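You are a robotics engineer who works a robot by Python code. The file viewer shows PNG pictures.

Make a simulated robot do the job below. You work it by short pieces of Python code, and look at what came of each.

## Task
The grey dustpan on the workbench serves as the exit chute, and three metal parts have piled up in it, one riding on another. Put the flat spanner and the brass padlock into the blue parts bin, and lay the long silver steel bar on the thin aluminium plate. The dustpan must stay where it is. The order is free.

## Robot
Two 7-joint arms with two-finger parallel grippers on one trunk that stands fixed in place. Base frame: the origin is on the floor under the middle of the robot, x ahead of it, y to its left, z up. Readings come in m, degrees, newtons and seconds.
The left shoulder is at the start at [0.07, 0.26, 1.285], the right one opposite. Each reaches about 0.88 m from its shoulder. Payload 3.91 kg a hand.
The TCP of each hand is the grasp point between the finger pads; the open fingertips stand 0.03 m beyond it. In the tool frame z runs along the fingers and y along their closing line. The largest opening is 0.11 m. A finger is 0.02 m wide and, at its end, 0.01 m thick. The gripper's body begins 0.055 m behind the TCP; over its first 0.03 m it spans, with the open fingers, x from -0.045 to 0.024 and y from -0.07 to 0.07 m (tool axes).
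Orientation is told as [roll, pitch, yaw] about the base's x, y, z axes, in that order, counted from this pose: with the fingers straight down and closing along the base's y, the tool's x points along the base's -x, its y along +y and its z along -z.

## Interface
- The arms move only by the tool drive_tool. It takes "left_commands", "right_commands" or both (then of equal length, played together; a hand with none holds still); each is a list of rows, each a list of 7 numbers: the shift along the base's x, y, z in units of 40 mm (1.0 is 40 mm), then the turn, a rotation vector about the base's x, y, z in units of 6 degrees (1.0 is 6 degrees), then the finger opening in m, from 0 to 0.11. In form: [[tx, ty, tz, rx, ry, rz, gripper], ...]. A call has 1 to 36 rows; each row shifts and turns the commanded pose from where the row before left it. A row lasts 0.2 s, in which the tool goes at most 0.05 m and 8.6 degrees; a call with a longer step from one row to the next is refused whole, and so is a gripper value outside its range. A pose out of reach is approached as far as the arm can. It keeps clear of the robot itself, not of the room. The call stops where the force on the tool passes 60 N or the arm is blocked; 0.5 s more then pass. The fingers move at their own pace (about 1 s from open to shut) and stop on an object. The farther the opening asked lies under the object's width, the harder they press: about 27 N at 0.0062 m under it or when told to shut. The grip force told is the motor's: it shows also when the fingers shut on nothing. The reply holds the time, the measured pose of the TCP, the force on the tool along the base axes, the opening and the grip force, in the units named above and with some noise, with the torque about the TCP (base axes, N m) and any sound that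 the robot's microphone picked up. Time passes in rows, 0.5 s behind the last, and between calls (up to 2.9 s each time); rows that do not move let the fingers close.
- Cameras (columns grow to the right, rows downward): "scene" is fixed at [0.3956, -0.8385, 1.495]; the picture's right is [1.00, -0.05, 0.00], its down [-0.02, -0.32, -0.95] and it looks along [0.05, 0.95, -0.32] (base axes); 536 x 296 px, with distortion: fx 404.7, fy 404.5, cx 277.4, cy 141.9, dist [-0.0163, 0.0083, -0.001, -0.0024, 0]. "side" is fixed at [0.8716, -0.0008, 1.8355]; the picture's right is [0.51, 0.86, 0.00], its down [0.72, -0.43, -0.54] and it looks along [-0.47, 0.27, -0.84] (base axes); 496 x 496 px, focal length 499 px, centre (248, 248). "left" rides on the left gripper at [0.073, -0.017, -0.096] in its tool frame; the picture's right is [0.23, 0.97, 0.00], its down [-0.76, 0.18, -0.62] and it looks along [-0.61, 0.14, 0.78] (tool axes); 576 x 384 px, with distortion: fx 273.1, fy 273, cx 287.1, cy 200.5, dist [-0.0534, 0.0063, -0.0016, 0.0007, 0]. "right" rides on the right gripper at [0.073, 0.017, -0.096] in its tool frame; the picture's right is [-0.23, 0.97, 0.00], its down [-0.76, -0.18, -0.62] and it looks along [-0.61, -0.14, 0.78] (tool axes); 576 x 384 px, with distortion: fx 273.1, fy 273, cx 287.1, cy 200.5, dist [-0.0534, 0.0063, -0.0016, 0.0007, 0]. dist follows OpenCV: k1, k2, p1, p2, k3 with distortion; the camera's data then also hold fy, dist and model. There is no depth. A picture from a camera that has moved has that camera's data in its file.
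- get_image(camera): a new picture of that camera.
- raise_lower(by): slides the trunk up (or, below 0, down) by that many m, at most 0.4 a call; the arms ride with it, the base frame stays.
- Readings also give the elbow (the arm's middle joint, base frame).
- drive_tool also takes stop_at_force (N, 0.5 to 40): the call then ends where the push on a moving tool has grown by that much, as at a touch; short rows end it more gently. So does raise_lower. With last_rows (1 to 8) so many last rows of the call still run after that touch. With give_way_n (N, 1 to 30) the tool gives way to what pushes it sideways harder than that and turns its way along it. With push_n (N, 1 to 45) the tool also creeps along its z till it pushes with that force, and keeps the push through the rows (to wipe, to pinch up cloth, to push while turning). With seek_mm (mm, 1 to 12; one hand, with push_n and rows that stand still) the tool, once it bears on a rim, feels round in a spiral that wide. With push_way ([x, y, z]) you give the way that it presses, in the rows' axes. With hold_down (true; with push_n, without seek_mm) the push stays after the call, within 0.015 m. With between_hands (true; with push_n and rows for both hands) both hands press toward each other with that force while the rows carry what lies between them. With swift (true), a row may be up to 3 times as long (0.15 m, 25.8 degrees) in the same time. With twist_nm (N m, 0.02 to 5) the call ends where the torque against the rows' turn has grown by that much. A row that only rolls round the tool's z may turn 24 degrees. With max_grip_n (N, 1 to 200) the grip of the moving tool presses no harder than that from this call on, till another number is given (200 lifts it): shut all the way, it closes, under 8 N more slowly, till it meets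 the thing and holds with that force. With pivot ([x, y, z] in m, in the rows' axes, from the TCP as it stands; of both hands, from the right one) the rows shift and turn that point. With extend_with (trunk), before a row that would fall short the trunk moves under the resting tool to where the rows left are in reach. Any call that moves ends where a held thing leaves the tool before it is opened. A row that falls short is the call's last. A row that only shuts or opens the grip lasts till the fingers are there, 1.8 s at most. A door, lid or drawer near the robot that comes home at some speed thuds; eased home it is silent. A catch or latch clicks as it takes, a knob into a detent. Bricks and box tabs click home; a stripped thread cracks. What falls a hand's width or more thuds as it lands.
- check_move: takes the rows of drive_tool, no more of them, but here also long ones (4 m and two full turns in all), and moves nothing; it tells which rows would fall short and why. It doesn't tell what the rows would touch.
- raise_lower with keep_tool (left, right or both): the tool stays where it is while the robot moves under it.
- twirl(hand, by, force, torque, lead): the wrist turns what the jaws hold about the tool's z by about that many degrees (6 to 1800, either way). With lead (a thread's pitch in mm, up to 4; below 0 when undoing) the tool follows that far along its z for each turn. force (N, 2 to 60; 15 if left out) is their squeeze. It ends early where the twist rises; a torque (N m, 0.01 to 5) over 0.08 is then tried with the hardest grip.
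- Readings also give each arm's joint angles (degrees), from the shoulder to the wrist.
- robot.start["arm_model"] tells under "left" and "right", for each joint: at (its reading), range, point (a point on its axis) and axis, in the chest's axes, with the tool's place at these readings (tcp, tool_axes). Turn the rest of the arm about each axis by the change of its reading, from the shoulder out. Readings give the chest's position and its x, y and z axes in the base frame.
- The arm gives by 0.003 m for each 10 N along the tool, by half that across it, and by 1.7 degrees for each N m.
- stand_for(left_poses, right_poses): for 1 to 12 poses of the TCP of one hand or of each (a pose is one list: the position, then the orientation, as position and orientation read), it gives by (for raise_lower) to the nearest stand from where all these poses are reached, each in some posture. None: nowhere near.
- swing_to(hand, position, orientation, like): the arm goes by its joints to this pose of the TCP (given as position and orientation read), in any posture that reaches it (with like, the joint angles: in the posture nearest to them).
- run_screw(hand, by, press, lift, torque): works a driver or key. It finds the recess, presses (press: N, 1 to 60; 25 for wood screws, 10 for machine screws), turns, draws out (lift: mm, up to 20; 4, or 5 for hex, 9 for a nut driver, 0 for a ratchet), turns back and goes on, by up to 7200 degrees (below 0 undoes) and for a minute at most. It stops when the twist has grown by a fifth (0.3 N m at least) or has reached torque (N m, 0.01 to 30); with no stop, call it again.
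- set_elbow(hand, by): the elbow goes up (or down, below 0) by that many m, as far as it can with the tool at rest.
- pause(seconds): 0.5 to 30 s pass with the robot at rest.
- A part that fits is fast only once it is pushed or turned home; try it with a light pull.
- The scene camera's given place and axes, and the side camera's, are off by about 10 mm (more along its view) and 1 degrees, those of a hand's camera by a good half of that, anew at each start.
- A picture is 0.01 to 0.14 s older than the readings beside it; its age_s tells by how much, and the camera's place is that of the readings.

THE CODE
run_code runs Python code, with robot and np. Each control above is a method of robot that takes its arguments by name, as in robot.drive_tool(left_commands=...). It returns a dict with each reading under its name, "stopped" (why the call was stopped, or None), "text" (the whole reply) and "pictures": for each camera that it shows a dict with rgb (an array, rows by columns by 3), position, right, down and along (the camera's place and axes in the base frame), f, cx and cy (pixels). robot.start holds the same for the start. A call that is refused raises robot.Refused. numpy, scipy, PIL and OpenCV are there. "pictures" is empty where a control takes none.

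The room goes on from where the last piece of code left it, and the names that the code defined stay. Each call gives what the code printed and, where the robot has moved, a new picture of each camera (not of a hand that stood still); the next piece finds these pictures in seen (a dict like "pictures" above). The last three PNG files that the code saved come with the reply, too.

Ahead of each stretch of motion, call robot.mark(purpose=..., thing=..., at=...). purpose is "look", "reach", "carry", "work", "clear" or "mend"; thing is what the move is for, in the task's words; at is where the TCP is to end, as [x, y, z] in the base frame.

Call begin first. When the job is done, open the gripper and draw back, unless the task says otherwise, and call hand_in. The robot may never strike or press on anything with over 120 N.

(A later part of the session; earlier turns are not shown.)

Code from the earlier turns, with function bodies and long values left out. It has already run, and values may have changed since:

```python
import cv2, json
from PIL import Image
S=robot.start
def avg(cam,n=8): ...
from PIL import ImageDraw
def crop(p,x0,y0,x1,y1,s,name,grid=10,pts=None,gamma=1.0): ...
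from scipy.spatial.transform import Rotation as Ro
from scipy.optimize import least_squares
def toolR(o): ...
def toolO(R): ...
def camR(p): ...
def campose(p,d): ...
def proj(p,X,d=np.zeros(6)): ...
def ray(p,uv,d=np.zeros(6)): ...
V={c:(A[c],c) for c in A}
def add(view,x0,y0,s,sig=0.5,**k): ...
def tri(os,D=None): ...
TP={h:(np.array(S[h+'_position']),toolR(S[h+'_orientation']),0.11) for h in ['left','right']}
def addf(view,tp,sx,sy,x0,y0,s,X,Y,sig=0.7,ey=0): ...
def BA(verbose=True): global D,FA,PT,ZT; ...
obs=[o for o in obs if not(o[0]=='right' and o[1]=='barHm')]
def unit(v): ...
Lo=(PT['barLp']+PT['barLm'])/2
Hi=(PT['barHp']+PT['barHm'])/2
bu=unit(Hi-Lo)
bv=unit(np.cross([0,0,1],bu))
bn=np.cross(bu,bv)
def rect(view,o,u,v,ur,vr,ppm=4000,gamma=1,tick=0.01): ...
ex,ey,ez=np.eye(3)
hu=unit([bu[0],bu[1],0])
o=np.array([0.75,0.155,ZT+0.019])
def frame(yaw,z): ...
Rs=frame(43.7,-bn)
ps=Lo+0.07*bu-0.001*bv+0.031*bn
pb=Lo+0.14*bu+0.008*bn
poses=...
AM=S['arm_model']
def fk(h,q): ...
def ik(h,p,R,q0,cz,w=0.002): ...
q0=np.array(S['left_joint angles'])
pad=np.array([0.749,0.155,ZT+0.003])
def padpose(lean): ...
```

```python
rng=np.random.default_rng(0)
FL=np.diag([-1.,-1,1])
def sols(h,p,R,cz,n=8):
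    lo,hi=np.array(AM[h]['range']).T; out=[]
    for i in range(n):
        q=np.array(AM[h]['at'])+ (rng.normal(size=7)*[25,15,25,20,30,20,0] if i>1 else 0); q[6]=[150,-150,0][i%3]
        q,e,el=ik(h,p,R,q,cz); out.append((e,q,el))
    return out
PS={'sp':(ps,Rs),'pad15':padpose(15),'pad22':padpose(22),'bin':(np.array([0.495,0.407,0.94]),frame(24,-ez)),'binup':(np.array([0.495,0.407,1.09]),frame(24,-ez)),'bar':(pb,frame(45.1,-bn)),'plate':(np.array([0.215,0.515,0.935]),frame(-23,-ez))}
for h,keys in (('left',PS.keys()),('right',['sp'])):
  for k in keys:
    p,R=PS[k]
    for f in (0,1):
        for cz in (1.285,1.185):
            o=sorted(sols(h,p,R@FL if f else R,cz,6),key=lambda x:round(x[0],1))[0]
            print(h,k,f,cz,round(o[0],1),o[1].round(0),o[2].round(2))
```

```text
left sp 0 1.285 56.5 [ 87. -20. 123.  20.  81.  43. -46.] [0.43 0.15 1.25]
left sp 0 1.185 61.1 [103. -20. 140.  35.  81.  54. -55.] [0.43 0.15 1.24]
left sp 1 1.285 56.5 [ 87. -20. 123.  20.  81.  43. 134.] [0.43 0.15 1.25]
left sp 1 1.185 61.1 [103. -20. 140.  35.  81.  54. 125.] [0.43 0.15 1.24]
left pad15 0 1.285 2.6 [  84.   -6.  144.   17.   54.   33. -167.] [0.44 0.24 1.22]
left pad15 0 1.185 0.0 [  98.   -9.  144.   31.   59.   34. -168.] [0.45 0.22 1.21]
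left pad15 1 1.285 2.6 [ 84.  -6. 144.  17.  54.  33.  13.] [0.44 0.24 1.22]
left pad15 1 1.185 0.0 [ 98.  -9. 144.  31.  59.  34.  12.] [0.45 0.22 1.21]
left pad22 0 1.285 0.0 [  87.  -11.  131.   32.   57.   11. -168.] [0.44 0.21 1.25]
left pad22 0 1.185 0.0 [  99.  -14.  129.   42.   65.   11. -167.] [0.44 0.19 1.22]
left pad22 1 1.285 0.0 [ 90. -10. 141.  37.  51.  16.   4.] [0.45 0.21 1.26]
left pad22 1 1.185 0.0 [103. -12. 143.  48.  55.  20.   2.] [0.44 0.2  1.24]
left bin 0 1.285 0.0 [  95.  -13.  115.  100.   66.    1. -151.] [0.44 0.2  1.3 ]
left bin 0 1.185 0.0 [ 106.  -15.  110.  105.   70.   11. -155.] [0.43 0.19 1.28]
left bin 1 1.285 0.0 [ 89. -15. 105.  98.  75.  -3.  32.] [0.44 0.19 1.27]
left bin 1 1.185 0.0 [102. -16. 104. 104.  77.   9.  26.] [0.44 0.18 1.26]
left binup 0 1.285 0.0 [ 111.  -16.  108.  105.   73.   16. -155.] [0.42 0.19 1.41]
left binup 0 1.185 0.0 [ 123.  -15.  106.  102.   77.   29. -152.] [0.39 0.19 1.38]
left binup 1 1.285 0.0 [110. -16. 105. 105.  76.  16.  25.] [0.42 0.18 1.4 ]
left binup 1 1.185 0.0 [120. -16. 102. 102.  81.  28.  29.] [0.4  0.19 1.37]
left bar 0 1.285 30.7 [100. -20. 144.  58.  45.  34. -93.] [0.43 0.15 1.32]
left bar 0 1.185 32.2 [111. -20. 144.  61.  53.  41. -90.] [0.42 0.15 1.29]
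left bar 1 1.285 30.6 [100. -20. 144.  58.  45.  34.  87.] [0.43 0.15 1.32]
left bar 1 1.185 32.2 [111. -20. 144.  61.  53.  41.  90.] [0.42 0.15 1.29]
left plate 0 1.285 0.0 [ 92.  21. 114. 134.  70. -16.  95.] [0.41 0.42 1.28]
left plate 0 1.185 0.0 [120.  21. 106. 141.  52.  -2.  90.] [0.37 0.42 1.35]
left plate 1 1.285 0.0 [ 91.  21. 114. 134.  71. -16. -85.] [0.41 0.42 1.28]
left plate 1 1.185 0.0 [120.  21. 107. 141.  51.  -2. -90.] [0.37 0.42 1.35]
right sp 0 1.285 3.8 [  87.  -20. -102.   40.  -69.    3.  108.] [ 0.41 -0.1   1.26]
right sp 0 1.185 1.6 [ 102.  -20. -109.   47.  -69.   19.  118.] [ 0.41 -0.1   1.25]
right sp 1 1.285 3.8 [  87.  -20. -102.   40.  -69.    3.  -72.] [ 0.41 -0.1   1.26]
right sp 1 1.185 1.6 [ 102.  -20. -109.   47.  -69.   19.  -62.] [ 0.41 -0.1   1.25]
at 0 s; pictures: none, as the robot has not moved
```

```python
import time
def rod(a,t):
    K=np.array([[0,-a[2],a[1]],[a[2],0,-a[0]],[-a[1],a[0],0]]); return np.eye(3)+np.sin(t)*K+(1-np.cos(t))*K@K
MM={h:dict(ax=np.array([unit(a) for a in AM[h]['axis']]),pt=np.array(AM[h]['point']),at=np.array(AM[h]['at']),tcp=np.array(AM[h]['tcp']),T=np.array(AM[h]['tool_axes']).T,lo=np.array(AM[h]['range'])[:,0],hi=np.array(AM[h]['range'])[:,1]) for h in AM}
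def fk(h,q):
    m=MM[h]; R=np.eye(3); t=np.zeros(3); pts=[]
    for i in range(7):
        p=m['pt'][i]; pts.append(R@p+t); Ri=rod(m['ax'][i],np.radians(q[i]-m['at'][i])); t=R@(p-Ri@p)+t; R=R@Ri
    return R@m['tcp']+t, R@m['T'], np.array(pts)
t0=time.time()
for k in ['sp','bar','pad15','bin','plate']:
    p,R=PS[k]
    for cz in (1.285,1.185):
        out=[]
        for q3 in (-110,-70,-30,0,30,70):
            for q7 in (-120,120):
                for q6 in (-60,60):
                    q,e,el=ik('left',p,R,np.array([70,10,q3,60,0,q6,q7]),cz,0.01)
                    if e<2 and not any(np.abs(q-o[0]).max()<20 for o in out): out.append((q,el))
        print(k,cz)
        for q,el in sorted(out,key=lambda o:o[0][2]): print('   ',q.round(0),el.round(2))
print(time.time()-t0)
```

```text
sp 1.285
    [ 101.    3. -126.   79.  -63.    7. -150.] [0.45 0.26 1.34]
    [  90.    8. -104.   74.  -81.   -7. -160.] [0.45 0.28 1.28]
sp 1.185
    [ 121.   -3. -144.   87.  -44.   25. -139.] [0.41 0.22 1.36]
    [ 112.    5. -123.   83.  -68.   15. -150.] [0.43 0.26 1.31]
bar 1.285
    [  99.    5. -130.   67.  -60.   12. -161.] [0.45 0.27 1.32]
    [  43.   -2.  -18.   76.    3. -112.   58.] [0.35 0.24 1.03]
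bar 1.185
    [ 109.    7. -128.   71.  -66.   18. -162.] [0.43 0.28 1.29]
pad15 1.285
    [  90.    0. -144.   35.  -32.   38.  107.] [0.45 0.24 1.26]
    [ 70.   1. -11.  14. -51. -63.   9.] [0.44 0.26 1.19]
    [ 60. -12.   8.  37.  29. -84. -70.] [0.41 0.19 1.12]
    [ 73. -13.  30.  13.  51. -62. -95.] [0.43 0.19 1.2 ]
pad15 1.185
    [ 102.    3. -142.   45.  -37.   40.  108.] [0.45 0.26 1.24]
    [  96.    2. -123.   31.  -60.   34.   86.] [0.45 0.25 1.21]
    [ 80.   1. -11.  12. -68. -67.  25.] [0.45 0.26 1.15]
    [ 65. -10.  -2.  44.  41. -99. -75.] [0.42 0.19 1.05]
    [  85.  -13.   34.    9.   68.  -62. -108.] [0.44 0.19 1.18]
bin 1.285
    [ 109.   45. -142.  101.  -50.    6.  166.] [0.34 0.51 1.35]
    [  96.   52. -117.   99.  -67.    0.  161.] [0.33 0.54 1.3 ]
    [ 81.  54. -93.  97. -81.  -6. 157.] [0.31 0.55 1.25]
    [  88.  -16.  104.   98.   76.   -4. -148.] [0.44 0.19 1.27]
bin 1.185
    [ 124.   45. -144.  106.  -57.   15.  168.] [0.31 0.52 1.32]
    [ 109.   53. -117.  104.  -77.    9.  163.] [0.31 0.55 1.26]
    [  99.  -17.  100.  104.   81.    7. -153.] [0.44 0.18 1.24]
plate 1.285
    [ 66.  99. -94. 134. -67. -16.  98.] [0.04 0.64 1.3 ]
    [ 32. 100. -67. 134. -58. -16.  98.] [0.06 0.64 1.33]
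    [ 97.  23. 118. 134.  62. -16.  95.] [0.41 0.44 1.31]
plate 1.185
    [ 14. 118. -43. 141. -52.  -2. 103.] [0.05 0.6  1.35]
    [119.  21. 106. 141.  52.  -2.  90.] [0.37 0.42 1.35]
9.157057523727417
at 0 s; pictures: none, as the robot has not moved
```

```python
def boxedges(lo,hi):
    c=np.array([[x,y,z] for x in(lo[0],hi[0]) for y in(lo[1],hi[1]) for z in(lo[2],hi[2])])
    return [(c[i],c[j]) for i in range(8) for j in range(i) if bin(i^j).count('1')==1]
def overlay(view,segs,x0,y0,x1,y1,s,name,gamma=1):
    p,cn=V[view]; crop(p,x0,y0,x1,y1,s,name,gamma=gamma); im=Image.open(name); d=ImageDraw.Draw(im)
    for a,b in segs:
        m=(proj(p,np.linspace(a,b,8),D[cn])-[x0,y0]+.5)*s; d.line([tuple(x) for x in m],fill=(255,0,255))
    im.save(name)
E=boxedges([-.024,-.055,-.105],[.024,.055,-.055])
for h,view,cr,nm in (('left','side',(280,0,410,140,7),'a.png'),('right','scene',(195,0,300,110,9),'b.png'),('right','side',(0,70,150,220,6),'c.png')):
    t,R,_=TP[h]; overlay(view,[(t+R@a,t+R@b) for a,b in E+boxedges([.06,-.017*(1 if h=='left' else -1)-.02,-.125],[.10,-.017*(1 if h=='left' else -1)+.02,-.085])],*cr,nm,gamma=0.7)
CZ=1.285
Rs1=Rs@FL
pre=ps+0.12*bn
qe,e,el=ik('left',pre,Rs1,np.array([105,3,-126,79,-63,7,30.]),CZ,0.01); print(qe,e,el)
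for s in np.linspace(0,1,9):
    t,R,pts=fk('left',q0+(qe-q0)*s); print(round(s,2),t+[0,0,CZ],R[:,2],pts[3]+[0,0,CZ])
def rows_between(p0,Ra,p1,Rb,g):
    return [float(x) for x in np.r_[(p1-p0)/0.04,np.degrees(Ro.from_matrix(Rb@Ra.T).as_rotvec())/6,g]]
t,R,_=TP['left']
print(robot.check_move(left_commands=[rows_between(t,R,pre,Rs1,0.04),rows_between(pre,Rs1,ps,Rs1,0.04)])['text'])
```

```text
[ 113.6025    3.82   -120.7358   86.057   -69.672    16.1639   33.1935] 0.00037379087209963636 [0.4238 0.2586 1.4226]
0.0 [0.355  0.4991 1.2436] [-0.0004 -0.0001 -1.    ] [0.3617 0.2505 1.5277]
0.12 [0.2344 0.6289 1.3887] [-0.2059  0.5454 -0.8125] [0.3616 0.2553 1.528 ]
0.25 [0.0879 0.6052 1.5903] [-0.5817  0.733  -0.3525] [0.3632 0.2543 1.526 ]
0.38 [-0.0053  0.4141  1.7578] [-0.8907  0.439   0.1181] [0.368  0.2497 1.52  ]
0.5 [0.0127 0.129  1.8044] [-0.9321 -0.1714  0.319 ] [0.3763 0.2438 1.5087]
0.62 [ 0.1445 -0.1222  1.695 ] [-0.6702 -0.7324  0.12  ] [0.3875 0.2398 1.4921]
0.75 [ 0.3346 -0.2226  1.4707] [-0.256  -0.8944 -0.3667] [0.4004 0.24   1.4709]
0.88 [ 0.5015 -0.1291  1.2313] [ 0.0719 -0.5393 -0.839 ] [0.413  0.2461 1.447 ]
1.0 [0.5836 0.1058 1.0835] [ 0.1398  0.1405 -0.9802] [0.4238 0.2586 1.4226]
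left hand would fall short: row 1, 2 (row 1: the arm would meet the robot's body; short by 0.287 m and 82.0 degrees; another posture of the arm reaches the last pose; with extend_with the robot looks for a place from which the rows are in reach)
at 0 s; pictures: scene, side, a.png, b.png, c.png
```

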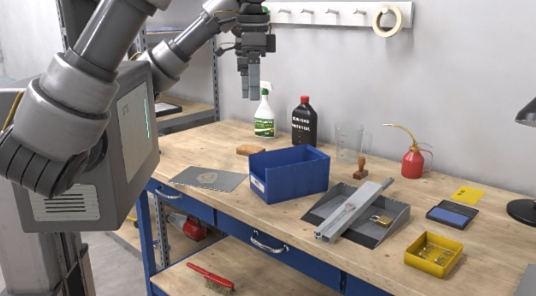

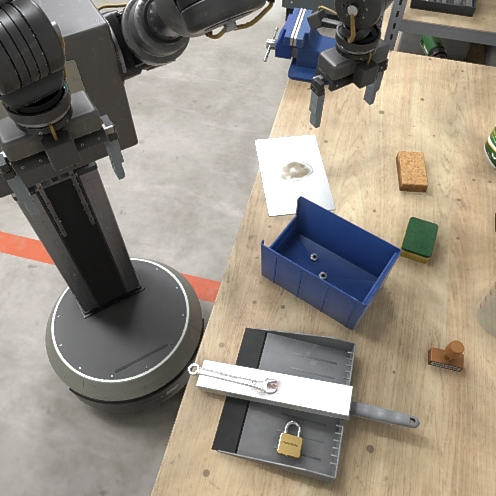

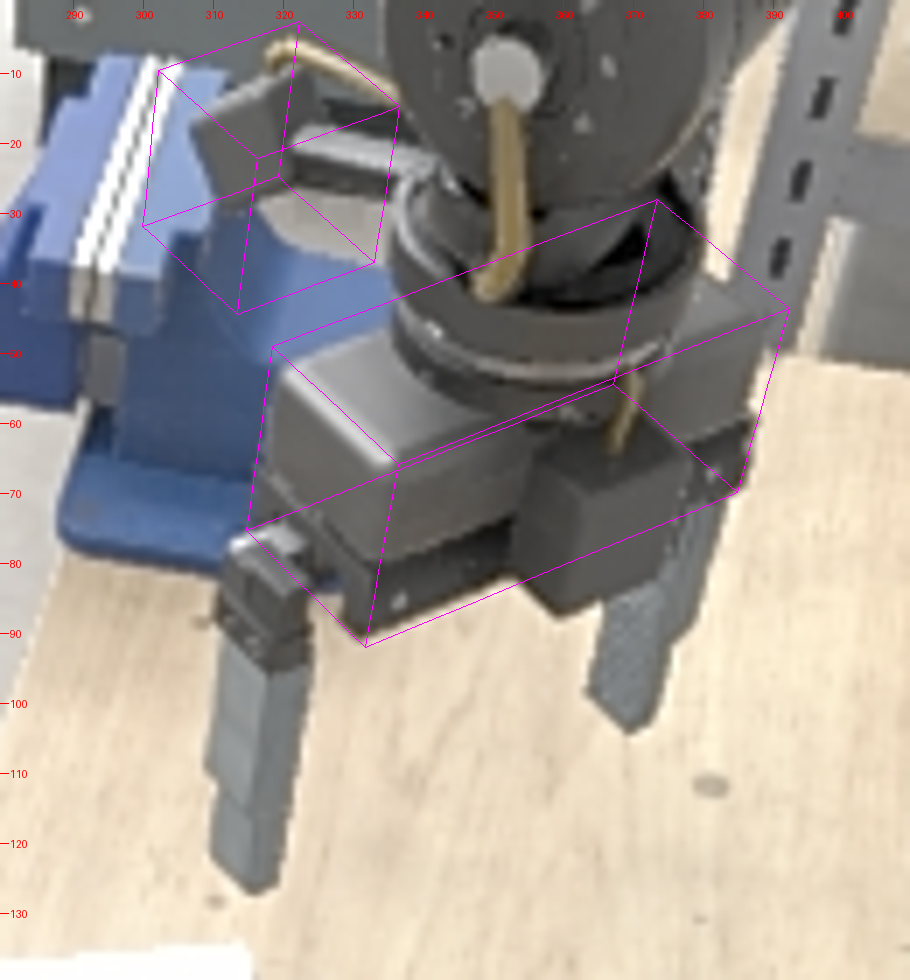

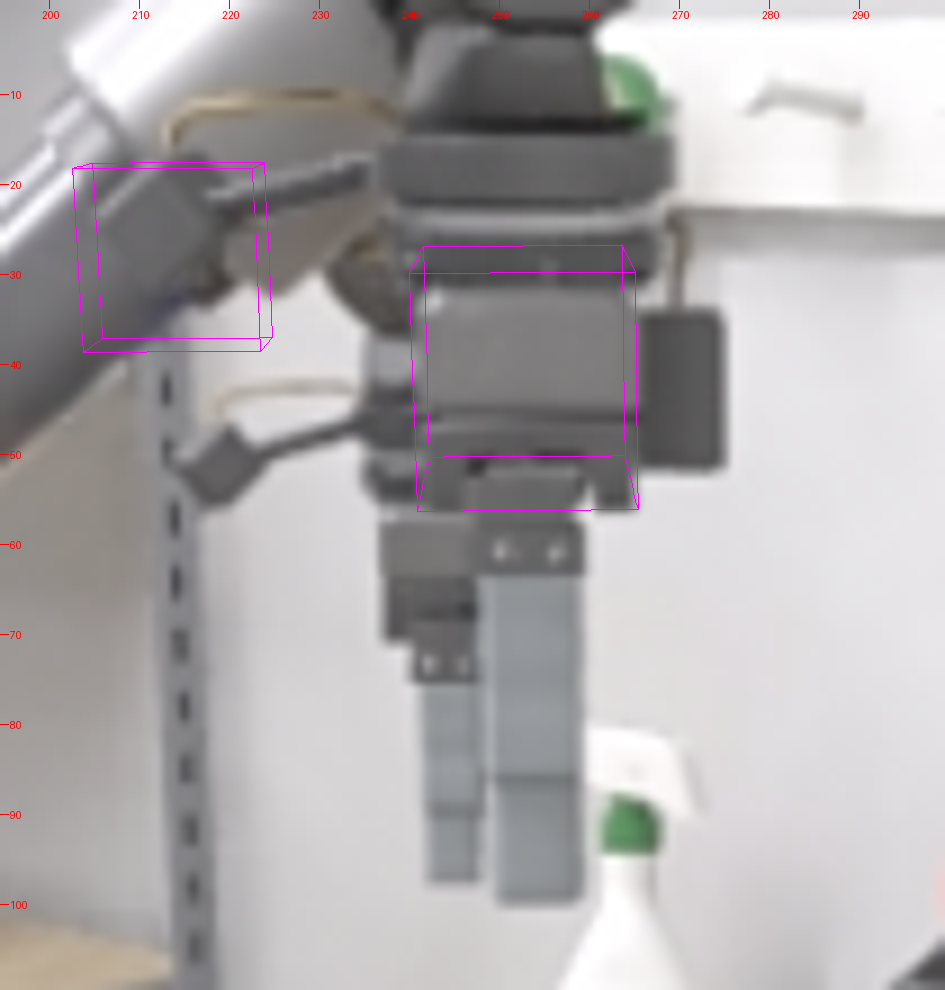

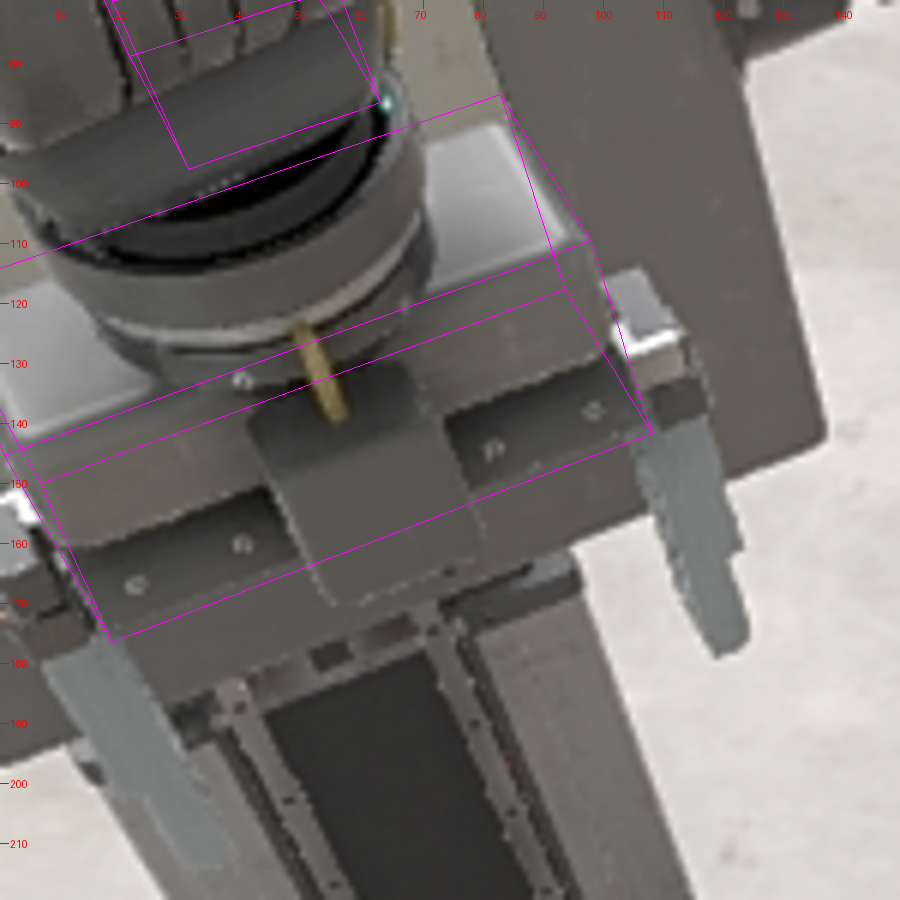

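```python
from scipy.optimize import minimize
cz3=np.array([0,0,CZ])
tr,Rr,ptr=fk('right',np.array(S['right_joint angles']))
RP=np.vstack([np.linspace(a,b,6) for a,b in zip(ptr[1:6],ptr[2:7])]+[np.linspace(ptr[6],tr-[0,0,.03],6),[tr+[0,.04,0.07],tr+[0,.04,0]]])+cz3
def pathinfo(qs,n=10,pr=False):
    L=0;rot=0;pen=0
    for qa,qb in zip(qs[:-1],qs[1:]):
        F=[fk('left',qa+(qb-qa)*s) for s in np.linspace(0,1,n+1)]
        T=np.array([f[0] for f in F])+cz3; d=unit(T[-1]-T[0])
        s=np.clip((T-T[0])@d,0,np.linalg.norm(T[-1]-T[0])); dev=np.linalg.norm(T-T[0]-s[:,None]*d,axis=1)
        L+=np.linalg.norm(np.diff(T,axis=0),axis=1).sum()
        rot+=sum(np.arccos(np.clip((np.trace(a[1].T@b[1])-1)/2,-1,1)) for a,b in zip(F[:-1],F[1:]))
        pen+=max(0,dev.max()-0.15)+max(0,min(T[0,2],T[-1,2])-0.02-T[:,2].min())
        for f,tt,dv in zip(F,T,dev):
            P=np.vstack([f[2][3:]+cz3,tt,(tt+f[2][6]+cz3)/2]); dr=np.linalg.norm(P[:,None]-RP[None],axis=2).min()
            pen+=max(0,0.17-dr)+max(0,1.17-P[0,2])+max(0,tt[0]+tt[1]-1.35)
            if pr: print(tt.round(3),f[1][:,2].round(2),'el',P[0].round(2),'dev %.2f dr %.2f'%(dv,dr))
    return L,rot,pen
def cost(qm):
    L,rot,pen=pathinfo([q0,qm,qe],8); return L+0.08*rot+5*pen
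m=MM['left']; best=[]
for g in ([80,10,-10,30,0,-70,90],[85,10,40,20,50,-40,100],[85,10,-60,20,-50,-40,60]):
    s=minimize(lambda x:cost(x*50),np.array(g)/50,method='SLSQP',bounds=list(zip((m['lo']+[8,8,8,14,8,8,8])/50,(m['hi']-8)/50)),options=dict(maxiter=60))
    print(s.fun,(s.x*50).round(0)); best.append((s.fun,s.x*50))
qm=min(best,key=lambda b:b[0])[1]
print(pathinfo([q0,qm,qe],8,True))
```

```text
2.2056928115279373 [ 80. 122. -86. 136.  76. 107.  -2.]
2.2055590933035525 [ 82. 121. -86. 136.  76. 107.  -1.]
2.397685669293713 [ 25.  76.  36.  35. -76. 107.  13.]
[0.355 0.499 1.244] [-0. -0. -1.] el [0.36 0.25 1.53] dev 0.00 dr 0.22
[0.199 0.569 1.256] [-0.21 -0.04 -0.98] el [0.37 0.35 1.5 ] dev 0.13 dr 0.31
[0.056 0.558 1.296] [-0.4  -0.17 -0.9 ] el [0.35 0.44 1.46] dev 0.17 dr 0.39
[-0.025  0.492  1.357] [-0.5  -0.36 -0.79] el [0.31 0.52 1.41] dev 0.16 dr 0.47
[-0.03   0.415  1.414] [-0.51 -0.53 -0.68] el [0.26 0.58 1.37] dev 0.16 dr 0.51
[0.02  0.364 1.44 ] [-0.47 -0.66 -0.59] el [0.18 0.62 1.33] dev 0.15 dr 0.48
[0.082 0.352 1.422] [-0.43 -0.75 -0.51] el [0.09 0.64 1.31] dev 0.12 dr 0.42
[0.113 0.37  1.371] [-0.39 -0.82 -0.42] el [-0.    0.63  1.3 ] dev 0.07 dr 0.42
[0.093 0.393 1.31 ] [-0.34 -0.9  -0.29] el [-0.1   0.6   1.31] dev 0.00 dr 0.45
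[0.093 0.393 1.31 ] [-0.34 -0.9  -0.29] el [-0.1   0.6   1.31] dev 0.00 dr 0.45
[0.175 0.383 1.327] [-0.44 -0.89 -0.05] el [-0.01  0.63  1.29] dev 0.05 dr 0.39
[0.271 0.344 1.329] [-0.45 -0.89  0.1 ] el [0.09 0.64 1.28] dev 0.10 dr 0.31
[0.363 0.277 1.309] [-0.39 -0.91  0.11] el [0.18 0.62 1.29] dev 0.11 dr 0.23
[0.435 0.195 1.261] [-0.34 -0.94 -0.05] el [0.27 0.58 1.3 ] dev 0.10 dr 0.17
[0.483 0.125 1.192] [-0.29 -0.89 -0.35] el [0.34 0.52 1.33] dev 0.07 dr 0.19
[0.517 0.087 1.122] [-0.23 -0.69 -0.69] el [0.39 0.44 1.36] dev 0.05 dr 0.24
[0.548 0.087 1.078] [-0.09 -0.31 -0.94] el [0.42 0.35 1.4 ] dev 0.04 dr 0.19
[0.584 0.106 1.083] [ 0.14  0.14 -0.98] el [0.42 0.26 1.42] dev 0.00 dr 0.14
(np.float64(1.5239270901656568), np.float64(5.580528688133703), np.float64(0.04703794161743988))
at 0 s; pictures: none, as the robot has not moved
```

```python
def onz(view,uv,z):
    p,cn=V[view]; c,d=ray(p,uv,D[cn]); return c+d*(z-c[2])/d[2]
for uv in [(230+490/4,1090/4),(230+1170/4,850/4)]: x=onz('left',uv,ZT); print('back edge',x,x[0]+x[1])
for n,uv in dict(oil=(304,145),spray=(264,136),beaker=(348,159),can=(412,175),lamp=(528,213)).items(): print(n,onz('scene',uv,ZT))
pre=ps+0.07*bn
qe,e,el=ik('left',pre,Rs1,np.array([102,3,-120,79,-68,7,30.]),CZ,0.01); print(qe,e,el)
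def pathinfo(qs,n=10,pr=False):
    L=0;rot=0;pen=0
    for qa,qb in zip(qs[:-1],qs[1:]):
        F=[fk('left',qa+(qb-qa)*s) for s in np.linspace(0,1,n+1)]
        T=np.array([f[0] for f in F])+cz3; d=unit(T[-1]-T[0])
        s=np.clip((T-T[0])@d,0,np.linalg.norm(T[-1]-T[0])); dev=np.linalg.norm(T-T[0]-s[:,None]*d,axis=1)
        L+=np.linalg.norm(np.diff(T,axis=0),axis=1).sum()
        rot+=sum(np.arccos(np.clip((np.trace(a[1].T@b[1])-1)/2,-1,1)) for a,b in zip(F[:-1],F[1:]))
        pen+=max(0,dev.max()-0.17)+max(0,min(T[0,2],T[-1,2])-0.01-T[:,2].min())
        for f,tt,dv in zip(F,T,dev):
            P=np.vstack([f[2][3:]+cz3,tt,(tt+f[2][6]+cz3)/2]); dr=np.linalg.norm(P[:,None]-RP[None],axis=2).min()
            pen+=max(0,0.15-dr)+max(0,1.16-P[0,2])+max(0,tt[0]+tt[1]-1.35)
            if pr: print(tt.round(3),f[1][:,2].round(2),'el',P[0].round(2),'dev %.2f dr %.2f'%(dv,dr))
    return L,rot,pen
best=[]
bnd=np.array([[50,130],[-15,50],[-80,80],[10,100],[-76,76],[-107,60],[0,150]])/50
for g in ([80,10,-10,30,0,-70,90],[85,10,40,20,50,-40,100],[85,10,-60,20,-50,-40,60]):
    s=minimize(lambda x:cost(x*50),np.array(g)/50,method='SLSQP',bounds=bnd,options=dict(maxiter=80))
    print(s.fun,(s.x*50).round(0)); best.append((s.fun,s.x*50))
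qm=min(best,key=lambda b:b[0])[1]
print(pathinfo([q0,qm,qe],8,True))
```

```text
back edge [0.8145 0.7841 0.8978] 1.5985943886816263
back edge [0.5323 1.0752 0.8978] 1.607515718718286
oil [0.6034 0.8611 0.8978]
spray [0.4275 1.0035 0.8978]
beaker [0.7623 0.6768 0.8978]
can [0.9631 0.4996 0.8978]
lamp [1.2088 0.193  0.8978]
[ 106.2115    4.9959 -118.6558   83.2142  -71.1106    9.5509   30.5514] 0.00021035168198147163 [0.4382 0.2658 1.3769]
3.396665263998894 [ 58.  50. -57. 100.  76.  60.  83.]
4.323038639099309 [ 123.    6.   41.   34.   76. -107.   69.]
4.018200310247188 [ 66.  -9. -17.  56. -76.  60.  36.]
[0.355 0.499 1.244] [-0. -0. -1.] el [0.36 0.25 1.53] dev 0.00 dr 0.22
[0.271 0.576 1.269] [-0.21  0.15 -0.97] el [0.39 0.3  1.49] dev 0.12 dr 0.25
[0.189 0.613 1.326] [-0.46  0.26 -0.85] el [0.41 0.34 1.44] dev 0.22 dr 0.28
[0.135 0.609 1.407] [-0.72  0.31 -0.62] el [0.42 0.37 1.39] dev 0.30 dr 0.32
[0.127 0.569 1.491] [-0.91  0.27 -0.31] el [0.41 0.41 1.34] dev 0.34 dr 0.35
[0.17  0.504 1.553] [-0.99  0.15  0.04] el [0.4  0.44 1.29] dev 0.33 dr 0.37
[0.254 0.431 1.567] [-0.92 -0.04  0.38] el [0.38 0.47 1.24] dev 0.26 dr 0.34
[0.35  0.365 1.517] [-0.73 -0.26  0.63] el [0.35 0.5  1.19] dev 0.14 dr 0.33
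[0.426 0.32  1.405] [-0.46 -0.48  0.75] el [0.3  0.53 1.16] dev 0.00 dr 0.27
[0.426 0.32  1.405] [-0.46 -0.48  0.75] el [0.3  0.53 1.16] dev 0.00 dr 0.27
[0.487 0.233 1.405] [-0.32 -0.57  0.76] el [0.34 0.5  1.17] dev 0.09 dr 0.20
[0.53  0.129 1.38 ] [-0.21 -0.73  0.65] el [0.37 0.47 1.19] dev 0.16 dr 0.16
[0.55  0.029 1.325] [-0.16 -0.89  0.42] el [0.39 0.44 1.21] dev 0.22 dr 0.17
[ 0.552 -0.045  1.245] [-0.15 -0.99  0.08] el [0.42 0.41 1.24] dev 0.24 dr 0.19
[ 0.548 -0.074  1.153] [-0.14 -0.94 -0.32] el [0.43 0.37 1.27] dev 0.22 dr 0.22
[ 0.55  -0.051  1.071] [-0.1  -0.71 -0.7 ] el [0.44 0.34 1.31] dev 0.17 dr 0.20
[0.565 0.018 1.024] [ 0.   -0.32 -0.95] el [0.44 0.3  1.34] dev 0.10 dr 0.18
[0.591 0.113 1.034] [ 0.14  0.14 -0.98] el [0.44 0.27 1.38] dev 0.00 dr 0.16
(np.float64(1.7066788433791906), np.float64(6.032961069589533), np.float64(0.24146990701050816))
at 0 s; pictures: none, as the robot has not moved
```

```python
def pitched(yaw,pitch):
    h=np.array([np.cos(np.radians(yaw)),np.sin(np.radians(yaw)),0]); return frame(yaw,-ez*np.cos(np.radians(pitch))+h*np.sin(np.radians(pitch)))
t,R,_=TP['left']
mid=(np.array([0.55,0.35,1.15]),frame(-100,-ez))
for u in (0.07,0.10,0.12,0.14):
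    for pit in (0,5,11.4):
        Rg=pitched(43.7,pit)@FL; p=Lo+u*bu-0.031*Rg[:,2]; pr_=p-0.06*Rg[:,2]
        tx=robot.check_move(left_commands=[rows_between(t,R,*mid,0.04),rows_between(*mid,pr_,Rg,0.04),rows_between(pr_,Rg,p,Rg,0.04)])['text']
        print(u,pit,tx[:210], ik('left',p,Rg,np.array([100,-20,144,58,45,34,87.]),CZ)[:2])
```

```text
0.07 0 left hand would fall short: row 2, 3 (row 2: the arm would meet the robot's body; short by 0.151 m and 21.0 degrees; another posture of the arm reaches the last pose; with extend_with the robot looks for a plac (array([ 99.9001, -20.    , 144.    ,  55.9039,  61.3327,  36.7444,  96.5099]), np.float64(35.92354542668602))
0.07 5 left hand would fall short: row 2, 3 (row 2: the arm would meet the robot's body; short by 0.172 m and 24.0 degrees; another posture of the arm reaches the last pose; with extend_with the robot looks for a plac (array([ 98.814 , -20.    , 144.    ,  52.2506,  60.9519,  40.1812,  99.1732]), np.float64(49.22920337002412))
0.07 11.4 left hand would fall short: row 2, 3 (row 2: the arm would meet the robot's body; short by 0.2 m and 28.0 degrees; another posture of the arm reaches the last pose; with extend_with the robot looks for a place  (array([ 87.0068, -20.    , 122.8718,  20.0157,  81.    ,  42.3294, 133.905 ]), np.float64(57.65447605342312))
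0.1 0 left hand would fall short: row 2, 3 (row 2: the arm would meet the robot's body; short by 0.093 m and 14.0 degrees; another posture of the arm reaches the last pose; with extend_with the robot looks for a plac (array([101.9013, -20.    , 144.    ,  59.5995,  56.312 ,  34.5904,  91.097 ]), np.float64(21.871825582598525))
0.1 5 left hand would fall short: row 2, 3 (row 2: the arm would meet the robot's body; short by 0.14 m and 21.0 degrees; another posture of the arm reaches the last pose; with extend_with the robot looks for a place (array([101.2812, -20.    , 144.    ,  57.5619,  55.4329,  36.5359,  92.1207]), np.float64(35.61621913931199))
0.1 11.4 left hand would fall short: row 2, 3 (row 2: the arm would meet the robot's body; short by 0.176 m and 26.0 degrees; another posture of the arm reaches the last pose; with extend_with the robot looks for a plac (array([100.0026, -20.    , 144.    ,  53.6163,  54.4598,  40.367 ,  94.5576]), np.float64(52.92428549615525))
0.12 0 left hand would fall short: row 2, 3 (row 2: the arm would meet the other arm; short by 0.067 m and 10.0 degrees; another posture of the arm reaches the last pose; with extend_with the robot looks for a place f (array([102.9009, -20.    , 144.    ,  61.1922,  53.1106,  33.6107,  88.262 ]), np.float64(12.222948004326))
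0.12 5 left hand would fall short: row 2, 3 (row 2: the arm would meet the robot's body; short by 0.116 m and 18.0 degrees; another posture of the arm reaches the last pose; with extend_with the robot looks for a plac (array([102.4207, -20.    , 144.    ,  59.6902,  52.0857,  34.997 ,  88.7547]), np.float64(26.10605167546792))
0.12 11.4 left hand would fall short: row 2, 3 (row 2: the arm would meet the robot's body; short by 0.158 m and 25.0 degrees; another posture of the arm reaches the last pose; with extend_with the robot looks for a plac (array([101.5211, -20.    , 144.    ,  57.0391,  50.7743,  37.5152,  89.944 ]), np.float64(43.71719789950652))
0.14 0 left hand would fall short: row 2, 3 (row 2: the arm would meet the other arm; short by 0.025 m and 4.0 degrees; another posture of the arm reaches the last pose; with extend_with the robot looks for a place fr (array([103.7021, -20.    , 144.    ,  62.3282,  49.9543,  32.8428,  85.8036]), np.float64(2.412670219245248))
0.14 5 left hand would fall short: row 2, 3 (row 2: the arm would meet the robot's body; short by 0.075 m and 12.0 degrees; another posture of the arm reaches the last pose; with extend_with the robot looks for a plac (array([103.3017, -20.    , 144.    ,  61.1676,  48.8403,  33.8353,  85.965 ]), np.float64(16.37361554305449))
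0.14 11.4 left hand would fall short: row 2, 3 (row 2: the arm would meet the robot's body; short by 0.139 m and 23.0 degrees; another posture of the arm reaches the last pose; with extend_with the robot looks for a plac (array([102.5989, -20.    , 144.    ,  59.2486,  47.3589,  35.5393,  86.4673]), np.float64(34.14004362330794))
at 0 s; pictures: scene, side
```

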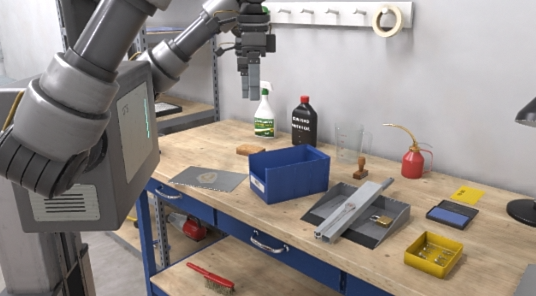

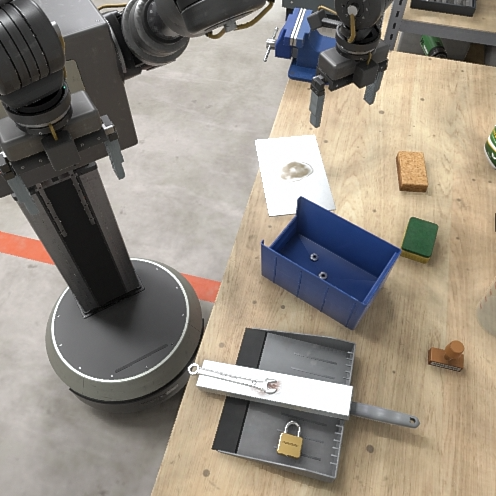

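```python
pp,Rp=padpose(17)
ppre=pp-0.09*Rp[:,2]
for cz in (1.285,1.24):
  for q3 in (-140,-120,-100):
    print(cz,ik('left',pp,Rp,np.array([90,0,q3,30,-50,30,90.]),cz,0.01)[:2],ik('left',ppre,Rp,np.array([90,0,q3,30,-50,30,90.]),cz,0.01)[:2])
qe,e,el=ik('left',ppre,Rp,np.array([95,0,-115,35,-60,20,85.]),CZ,0.01); print(ppre,qe,e,el)
b1=np.array([[40,140],[-15,70],[-130,130],[10,120],[-78,78],[-105,100],[-160,160]])/50
def costk(x):
    L,rot,pen=pathinfo([q0]+list(x.reshape(-1,7)*50)+[qe],6); return L+0.05*rot+5*pen
res={}
for key,g in (('1a',[[95,10,30,25,40,-60,60]]),('1b',[[105,0,80,30,60,-20,120]]),('2',[[105,-5,80,50,70,-10,100],[90,5,-10,15,0,-65,90]])):
    g=np.array(g,float); s=minimize(costk,g.ravel()/50,method='SLSQP',bounds=np.vstack([b1]*len(g)),options=dict(maxiter=80))
    res[key]=s.x.reshape(-1,7)*50; print(key,s.fun,res[key].round(0)); print(pathinfo([q0]+list(res[key])+[qe],6,True))
```

```text
1.285 (array([  87.3472,    2.433 , -129.1453,   32.0442,  -44.3123,   31.3514,   93.0964]), np.float64(0.0010692742984786782)) (array([  99.4768,   11.8004, -124.9484,   53.2842,  -49.0589,   25.8294,   97.3353]), np.float64(0.0031217283739696238))
1.285 (array([  85.9701,    1.6603, -124.7244,   28.0533,  -48.729 ,   30.1237,   87.6641]), np.float64(0.0008078919342484584)) (array([  97.1276,   12.3335, -117.5948,   50.5515,  -55.4259,   22.3055,   91.5903]), np.float64(0.002804446400338617))
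1.285 (array([  84.9513,    0.723 , -121.8662,   24.4584,  -51.6603,   29.4952,   83.6838]), np.float64(0.004116664367866871)) (array([  94.6516,   12.5539, -109.7545,   47.4315,  -61.4202,   17.9651,   85.8196]), np.float64(0.0023729598945318804))
1.24 (array([  92.7615,    4.6369, -127.2322,   38.3233,  -47.5188,   30.3903,   93.9644]), np.float64(0.001960307364008628)) (array([ 103.8334,   11.9564, -124.3853,   54.2004,  -52.292 ,   28.3307,   97.2597]), np.float64(0.0031068861171353285))
1.24 (array([  91.1096,    4.221 , -121.5246,   34.4977,  -52.8719,   28.0567,   87.9369]), np.float64(0.0009062615007302546)) (array([ 101.4399,   12.4168, -117.1174,   51.2991,  -58.8395,   24.6625,   91.6124]), np.float64(0.002730066921257376))
1.24 (array([  89.5979,    3.4084, -116.2802,   30.1877,  -57.4378,   25.7179,   82.1975]), np.float64(0.0010786228224015683)) (array([  98.919 ,   12.5635, -109.3257,   47.9794,  -65.0177,   20.1246,   85.9602]), np.float64(0.002228907004218664))
[0.7252 0.1787 1.0188] [  94.8965   12.5467 -110.5413   47.7519  -60.856    18.4269   86.3818] 0.0020491697934461204 [0.4451 0.3138 1.3065]
1a 2.665904365544238 [[ 103.   12.   99.   27.   78. -105.   65.]]
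[0.355 0.499 1.244] [-0. -0. -1.] el [0.36 0.25 1.53] dev 0.00 dr 0.22
[0.475 0.564 1.26 ] [ 0.32  0.21 -0.92] el [0.38 0.27 1.5 ] dev 0.11 dr 0.23
[0.598 0.578 1.29 ] [ 0.65  0.21 -0.73] el [0.4  0.29 1.48] dev 0.17 dr 0.24
[0.7   0.541 1.325] [ 0.89  0.   -0.46] el [0.41 0.31 1.45] dev 0.17 dr 0.26
[0.76  0.472 1.36 ] [ 0.94 -0.31 -0.15] el [0.42 0.33 1.42] dev 0.13 dr 0.28
[0.771 0.399 1.393] [ 0.78 -0.61  0.18] el [0.42 0.35 1.39] dev 0.06 dr 0.30
[0.741 0.349 1.421] [ 0.46 -0.74  0.5 ] el [0.43 0.37 1.36] dev 0.00 dr 0.32
[0.741 0.349 1.421] [ 0.46 -0.74  0.5 ] el [0.43 0.37 1.36] dev 0.00 dr 0.32
[0.787 0.438 1.357] [ 0.77 -0.58 -0.29] el [0.42 0.37 1.37] dev 0.12 dr 0.31
[0.81  0.534 1.442] [ 0.9   0.12 -0.43] el [0.43 0.35 1.38] dev 0.20 dr 0.30
[0.841 0.45  1.586] [0.94 0.33 0.05] el [0.43 0.34 1.37] dev 0.22 dr 0.29
[0.877 0.217 1.553] [ 0.97 -0.16  0.2 ] el [0.44 0.32 1.36] dev 0.23 dr 0.27
[0.854 0.08  1.29 ] [ 0.77 -0.52 -0.38] el [0.44 0.31 1.33] dev 0.23 dr 0.26
[0.725 0.179 1.019] [ 0.21 -0.21 -0.96] el [0.45 0.31 1.31] dev 0.00 dr 0.27
(np.float64(1.892828616422108), np.float64(9.326633138572163), np.float64(0.06134881843870435))
1b 2.926230921043374 [[122.  17.  80.  10.  34. -66. 124.]]
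[0.355 0.499 1.244] [-0. -0. -1.] el [0.36 0.25 1.53] dev 0.00 dr 0.22
[0.442 0.611 1.301] [ 0.23  0.36 -0.91] el [0.37 0.28 1.52] dev 0.13 dr 0.24
[0.543 0.677 1.387] [ 0.51  0.56 -0.66] el [0.37 0.3  1.51] dev 0.22 dr 0.26
[0.644 0.681 1.481] [ 0.78  0.52 -0.35] el [0.37 0.33 1.51] dev 0.24 dr 0.29
[0.727 0.623 1.557] [ 0.96  0.25 -0.09] el [0.37 0.35 1.5 ] dev 0.21 dr 0.31
[0.774 0.52  1.598] [ 0.98 -0.17  0.06] el [0.37 0.38 1.49] dev 0.12 dr 0.33
[0.772 0.401 1.596] [ 0.79 -0.61  0.05] el [0.37 0.4  1.48] dev 0.00 dr 0.35
[0.772 0.401 1.596] [ 0.79 -0.61  0.05] el [0.37 0.4  1.48] dev 0.00 dr 0.35
[0.8   0.516 1.591] [ 0.99 -0.08 -0.1 ] el [0.38 0.39 1.47] dev 0.12 dr 0.34
[0.8   0.521 1.663] [0.97 0.22 0.12] el [0.39 0.37 1.45] dev 0.14 dr 0.32
[0.826 0.381 1.689] [0.94 0.04 0.33] el [0.41 0.35 1.43] dev 0.11 dr 0.29
[0.863 0.194 1.556] [ 0.92 -0.38  0.11] el [0.43 0.33 1.39] dev 0.21 dr 0.28
[0.842 0.103 1.283] [ 0.7  -0.52 -0.48] el [0.44 0.32 1.35] dev 0.19 dr 0.27
[0.725 0.179 1.019] [ 0.21 -0.21 -0.96] el [0.45 0.31 1.31] dev 0.00 dr 0.27
(np.float64(1.9593863425051952), np.float64(8.354875722983127), np.float64(0.10982015847780449))
2 1.3895535659209886 [[  75.   25.  109.   40.   78. -105.   66.]
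 [  65.   21.  -21.   40.  -68. -105.  147.]]
[0.355 0.499 1.244] [-0. -0. -1.] el [0.36 0.25 1.53] dev 0.00 dr 0.22
[0.456 0.566 1.208] [ 0.23  0.16 -0.96] el [0.4  0.28 1.48] dev 0.05 dr 0.24
[0.555 0.599 1.171] [ 0.5   0.18 -0.84] el [0.42 0.32 1.42] dev 0.06 dr 0.26
[0.635 0.601 1.136] [ 0.75  0.06 -0.66] el [0.43 0.35 1.36] dev 0.05 dr 0.30
[0.684 0.585 1.11 ] [ 0.91 -0.12 -0.41] el [0.43 0.39 1.3 ] dev 0.03 dr 0.33
[0.695 0.568 1.097] [ 0.96 -0.28 -0.08] el [0.41 0.42 1.24] dev 0.02 dr 0.38
[0.671 0.564 1.096] [ 0.9  -0.35  0.27] el [0.39 0.45 1.19] dev 0.00 dr 0.42
[0.671 0.564 1.096] [ 0.9  -0.35  0.27] el [0.39 0.45 1.19] dev 0.00 dr 0.42
[0.671 0.577 1.087] [ 0.82 -0.57 -0.07] el [0.39 0.44 1.19] dev 0.02 dr 0.42
[0.678 0.577 1.088] [ 0.64 -0.61 -0.47] el [0.39 0.44 1.19] dev 0.02 dr 0.41
[0.689 0.562 1.087] [ 0.39 -0.43 -0.82] el [0.4  0.43 1.19] dev 0.02 dr 0.40
[0.697 0.534 1.075] [ 0.15 -0.08 -0.99] el [0.4  0.41 1.18] dev 0.02 dr 0.39
[0.695 0.502 1.049] [ 0.01  0.33 -0.94] el [0.41 0.4  1.17] dev 0.02 dr 0.38
[0.681 0.478 1.014] [ 0.02  0.67 -0.74] el [0.41 0.38 1.16] dev 0.00 dr 0.38
[0.681 0.478 1.014] [ 0.02  0.67 -0.74] el [0.41 0.38 1.16] dev 0.00 dr 0.38
[0.739 0.409 1.025] [ 0.28  0.56 -0.78] el [0.42 0.37 1.18] dev 0.05 dr 0.35
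[0.777 0.336 1.033] [ 0.46  0.38 -0.8 ] el [0.43 0.35 1.21] dev 0.08 dr 0.33
[0.791 0.268 1.036] [ 0.54  0.18 -0.82] el [0.44 0.34 1.23] dev 0.08 dr 0.31
[0.784 0.215 1.031] [ 0.51 -0.   -0.86] el [0.44 0.33 1.26] dev 0.07 dr 0.29
[0.76  0.184 1.024] [ 0.39 -0.14 -0.91] el [0.44 0.32 1.28] dev 0.04 dr 0.28
[0.725 0.179 1.019] [ 0.21 -0.21 -0.96] el [0.45 0.31 1.31] dev 0.00 dr 0.27
(np.float64(0.961933875382539), np.float64(8.552393810768992), 0)
at 0 s; pictures: none, as the robot has not moved
```

```python
t0_,R0_,_=TP['left']
def info2(qs,n=6,pr=False):
    tA,RA,_=fk('left',qs[0]); L=np.linalg.norm(tA+cz3-t0_); zr=np.arccos(-RA[2,2]); pen=0
    for qa,qb in zip(qs[:-1],qs[1:]):
        F=[fk('left',qa+(qb-qa)*s) for s in np.linspace(0,1,n+1)]
        T=np.array([f[0] for f in F])+cz3; Z=np.array([f[1][:,2] for f in F]); El=np.array([f[2][3] for f in F])+cz3
        L+=np.linalg.norm(np.diff(T,axis=0),axis=1).sum(); zr+=np.linalg.norm(np.diff(Z,axis=0),axis=1).sum()
        pen+=np.maximum(0,1.16-El[:,2]).sum()+np.maximum(0,np.interp(T[:,1],[0.17,0.22,0.36],[1.02,1.05,1.10])-T[:,2]).sum()+np.maximum(0,T[:,1]-0.45).sum()
        if pr:
            for a,b,c in zip(T,Z,El): print(a.round(3),b.round(2),c.round(2))
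    return L,zr,pen
def cost2(x):
    L,zr,pen=info2(list(x.reshape(-1,7)*50)+[qe]); return L+0.25*zr+5*pen
ppre=pp-0.10*Rp[:,2]+np.array([0.02,0,0])
qe,e,el=ik('left',ppre,Rp,np.array([90,8,-80,25,-75,0,60.]),CZ,0.01); print(ppre,qe,e,el)
b2=np.array([[60,130],[-10,40],[85,110],[14,100],[-78,78],[-60,60],[-60,-59.9],[40,140],[-12,50],[-60,60],[12,100],[-78,78],[-105,100],[0,0.1]])/50
s=minimize(cost2,np.array([95,0,90,25,65,0,-60,80,3,0,15,0,-70,0])/50,method='SLSQP',bounds=b2,options=dict(maxiter=120))
QQ=s.x.reshape(-1,7)*50; print(s.fun,QQ.round(0)); print(info2(list(QQ)+[qe],6,True))
```

```text
[0.7431 0.1808 1.0284] [ 90.8083   2.7268 -97.5932  18.0884 -73.1111  15.4547  63.479 ] 0.01652771369890368 [0.4493 0.2473 1.2865]
1.4471718606501853 [[ 87.  13.  85.  14.  54. -60. -60.]
 [ 77.  10.  15.  18. -78. -80.   0.]]
[0.806 0.358 1.099] [ 0.61 -0.61 -0.5 ] [0.43 0.37 1.27]
[0.837 0.383 1.118] [ 0.68 -0.53 -0.51] [0.43 0.37 1.26]
[0.853 0.376 1.141] [ 0.68 -0.52 -0.51] [0.43 0.36 1.26]
[0.851 0.342 1.152] [ 0.62 -0.54 -0.56] [0.44 0.36 1.25]
[0.829 0.298 1.14 ] [ 0.51 -0.55 -0.66] [0.44 0.35 1.25]
[0.788 0.262 1.106] [ 0.35 -0.49 -0.8 ] [0.44 0.34 1.24]
[0.736 0.248 1.06 ] [ 0.19 -0.34 -0.92] [0.44 0.33 1.23]
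[0.736 0.248 1.06 ] [ 0.19 -0.34 -0.92] [0.44 0.33 1.23]
[0.75  0.214 1.064] [ 0.25 -0.31 -0.92] [0.44 0.31 1.25]
[0.758 0.186 1.061] [ 0.29 -0.29 -0.91] [0.45 0.3  1.26]
[0.76  0.167 1.054] [ 0.3  -0.28 -0.91] [0.45 0.28 1.27]
[0.757 0.159 1.043] [ 0.29 -0.27 -0.92] [0.45 0.27 1.28]
[0.751 0.164 1.033] [ 0.26 -0.24 -0.93] [0.45 0.26 1.28]
[0.743 0.181 1.028] [ 0.21 -0.21 -0.96] [0.45 0.25 1.29]
(np.float64(0.9198391165105911), np.float64(2.1093309765583763), np.float64(0.0))
at 0 s; pictures: none, as the robot has not moved
```

```python
from scipy.spatial.transform import Slerp
def path_rows(W,vmax=0.04,wmax=7.5,blend=0.03,ease=(2.5,2.5),vend=None):
    """W: list of (p,R,grip[,speed for the leg that ends here]). Rounded corners, eased ends -> rows."""
    P=np.array([w[0] for w in W],float); Rr=Ro.from_matrix(np.array([w[1] for w in W])); G=np.array([w[2] for w in W],float)
    dur=[max(np.linalg.norm(P[i+1]-P[i])/(W[i+1][3] if len(W[i+1])>3 else vmax),np.degrees((Rr[i+1]*Rr[i].inv()).magnitude())/wmax,1e-3) for i in range(len(W)-1)]
    T=np.r_[0,np.cumsum(dur)]; sl=Slerp(T,Rr); win=ease[0]
    n=int(np.ceil(T[-1]+win)); ts=np.linspace(-win/2,T[-1]+win/2,n+1); out=[]
    for t in ts:
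        tt=np.clip(t+np.linspace(-win/2,win/2,21),0,T[-1])
        out.append((np.array([np.interp(tt,T,P[:,k]).mean() for k in range(3)]),sl(tt).mean().as_matrix(),float(np.interp(tt,T,G).mean())))
    return [rows_between(a[0],a[1],b[0],b[1],min(0.11,max(0,b[2]))) for a,b in zip(out[:-1],out[1:])],out
def show(r):
    print('stopped:',r['stopped'],'| t',r['clock'])
    for k in ['left_position','left_orientation','left_contact_force','left_moment','left_width','left_finger_force','left_joint angles','left_elbow','chest position']: print(' ',k,r.get(k))
    for l in r['text'].split('\n'):
        if not l.startswith(('left_','right_','chest','clock','trunk')): print('  >',l)
qA=np.array([92,10,88,30,60,-40,63.])
tA,RA,_=fk('left',qA); tA=tA+cz3; print(tA,RA[:,2],toolO(RA))
rv=Ro.from_matrix(RA@R0_.T).as_rotvec(); print(np.degrees(rv),np.degrees(np.linalg.norm(rv)))
rows,out=path_rows([(t0_,R0_,0.11),(tA,RA,0.065)],wmax=8.3)
print(len(rows),robot.check_move(left_commands=rows)['text'])
def bestvia(qa,qb):
    def c(x):
        L,zr,pen=info2([qa,np.r_[x*50,0],qb]); return L+0.25*zr+5*pen
    s=minimize(c,np.array([80,8,5,18,-40,-75])/50,method='SLSQP',bounds=b2[7:13],options=dict(maxiter=100))
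    return np.r_[s.x*50,(qa[6]+qb[6])/2]
qB=bestvia(qA,qe); print(qB); print(info2([qA,qB,qe],6,True))
```

```text
[0.8039 0.4664 1.1201] [ 0.7258 -0.2232 -0.6507] [  19.7274   46.2715 -170.7005]
[  71.4975  -22.324  -162.9305] 179.32256250719587
25 every row is in reach
[ 71.9572   2.087   41.2245  12.     -29.0485 -67.8245  63.2395]
[0.804 0.466 1.12 ] [ 0.73 -0.22 -0.65] [0.44 0.36 1.3 ]
[0.838 0.462 1.128] [ 0.79 -0.19 -0.58] [0.44 0.35 1.28]
[0.866 0.43  1.134] [ 0.82 -0.23 -0.52] [0.44 0.34 1.26]
[0.88  0.376 1.128] [ 0.8  -0.34 -0.49] [0.44 0.33 1.25]
[0.876 0.307 1.107] [ 0.72 -0.48 -0.51] [0.44 0.32 1.23]
[0.851 0.235 1.07 ] [ 0.56 -0.6  -0.57] [0.44 0.31 1.21]
[0.804 0.171 1.02 ] [ 0.36 -0.67 -0.65] [0.44 0.29 1.19]
[0.804 0.171 1.02 ] [ 0.36 -0.67 -0.65] [0.44 0.29 1.19]
[0.836 0.164 1.056] [ 0.5  -0.52 -0.69] [0.44 0.28 1.22]
[0.848 0.141 1.087] [ 0.59 -0.46 -0.67] [0.45 0.27 1.24]
[0.84  0.113 1.095] [ 0.58 -0.45 -0.67] [0.45 0.26 1.26]
[0.815 0.103 1.079] [ 0.5  -0.45 -0.74] [0.45 0.25 1.27]
[0.781 0.125 1.05 ] [ 0.37 -0.37 -0.85] [0.45 0.25 1.28]
[0.743 0.181 1.028] [ 0.21 -0.21 -0.96] [0.45 0.25 1.29]
(np.float64(1.1221701440117808), np.float64(2.63175841241213), np.float64(0.027982057700053964))
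at 0 s; pictures: scene, side
```

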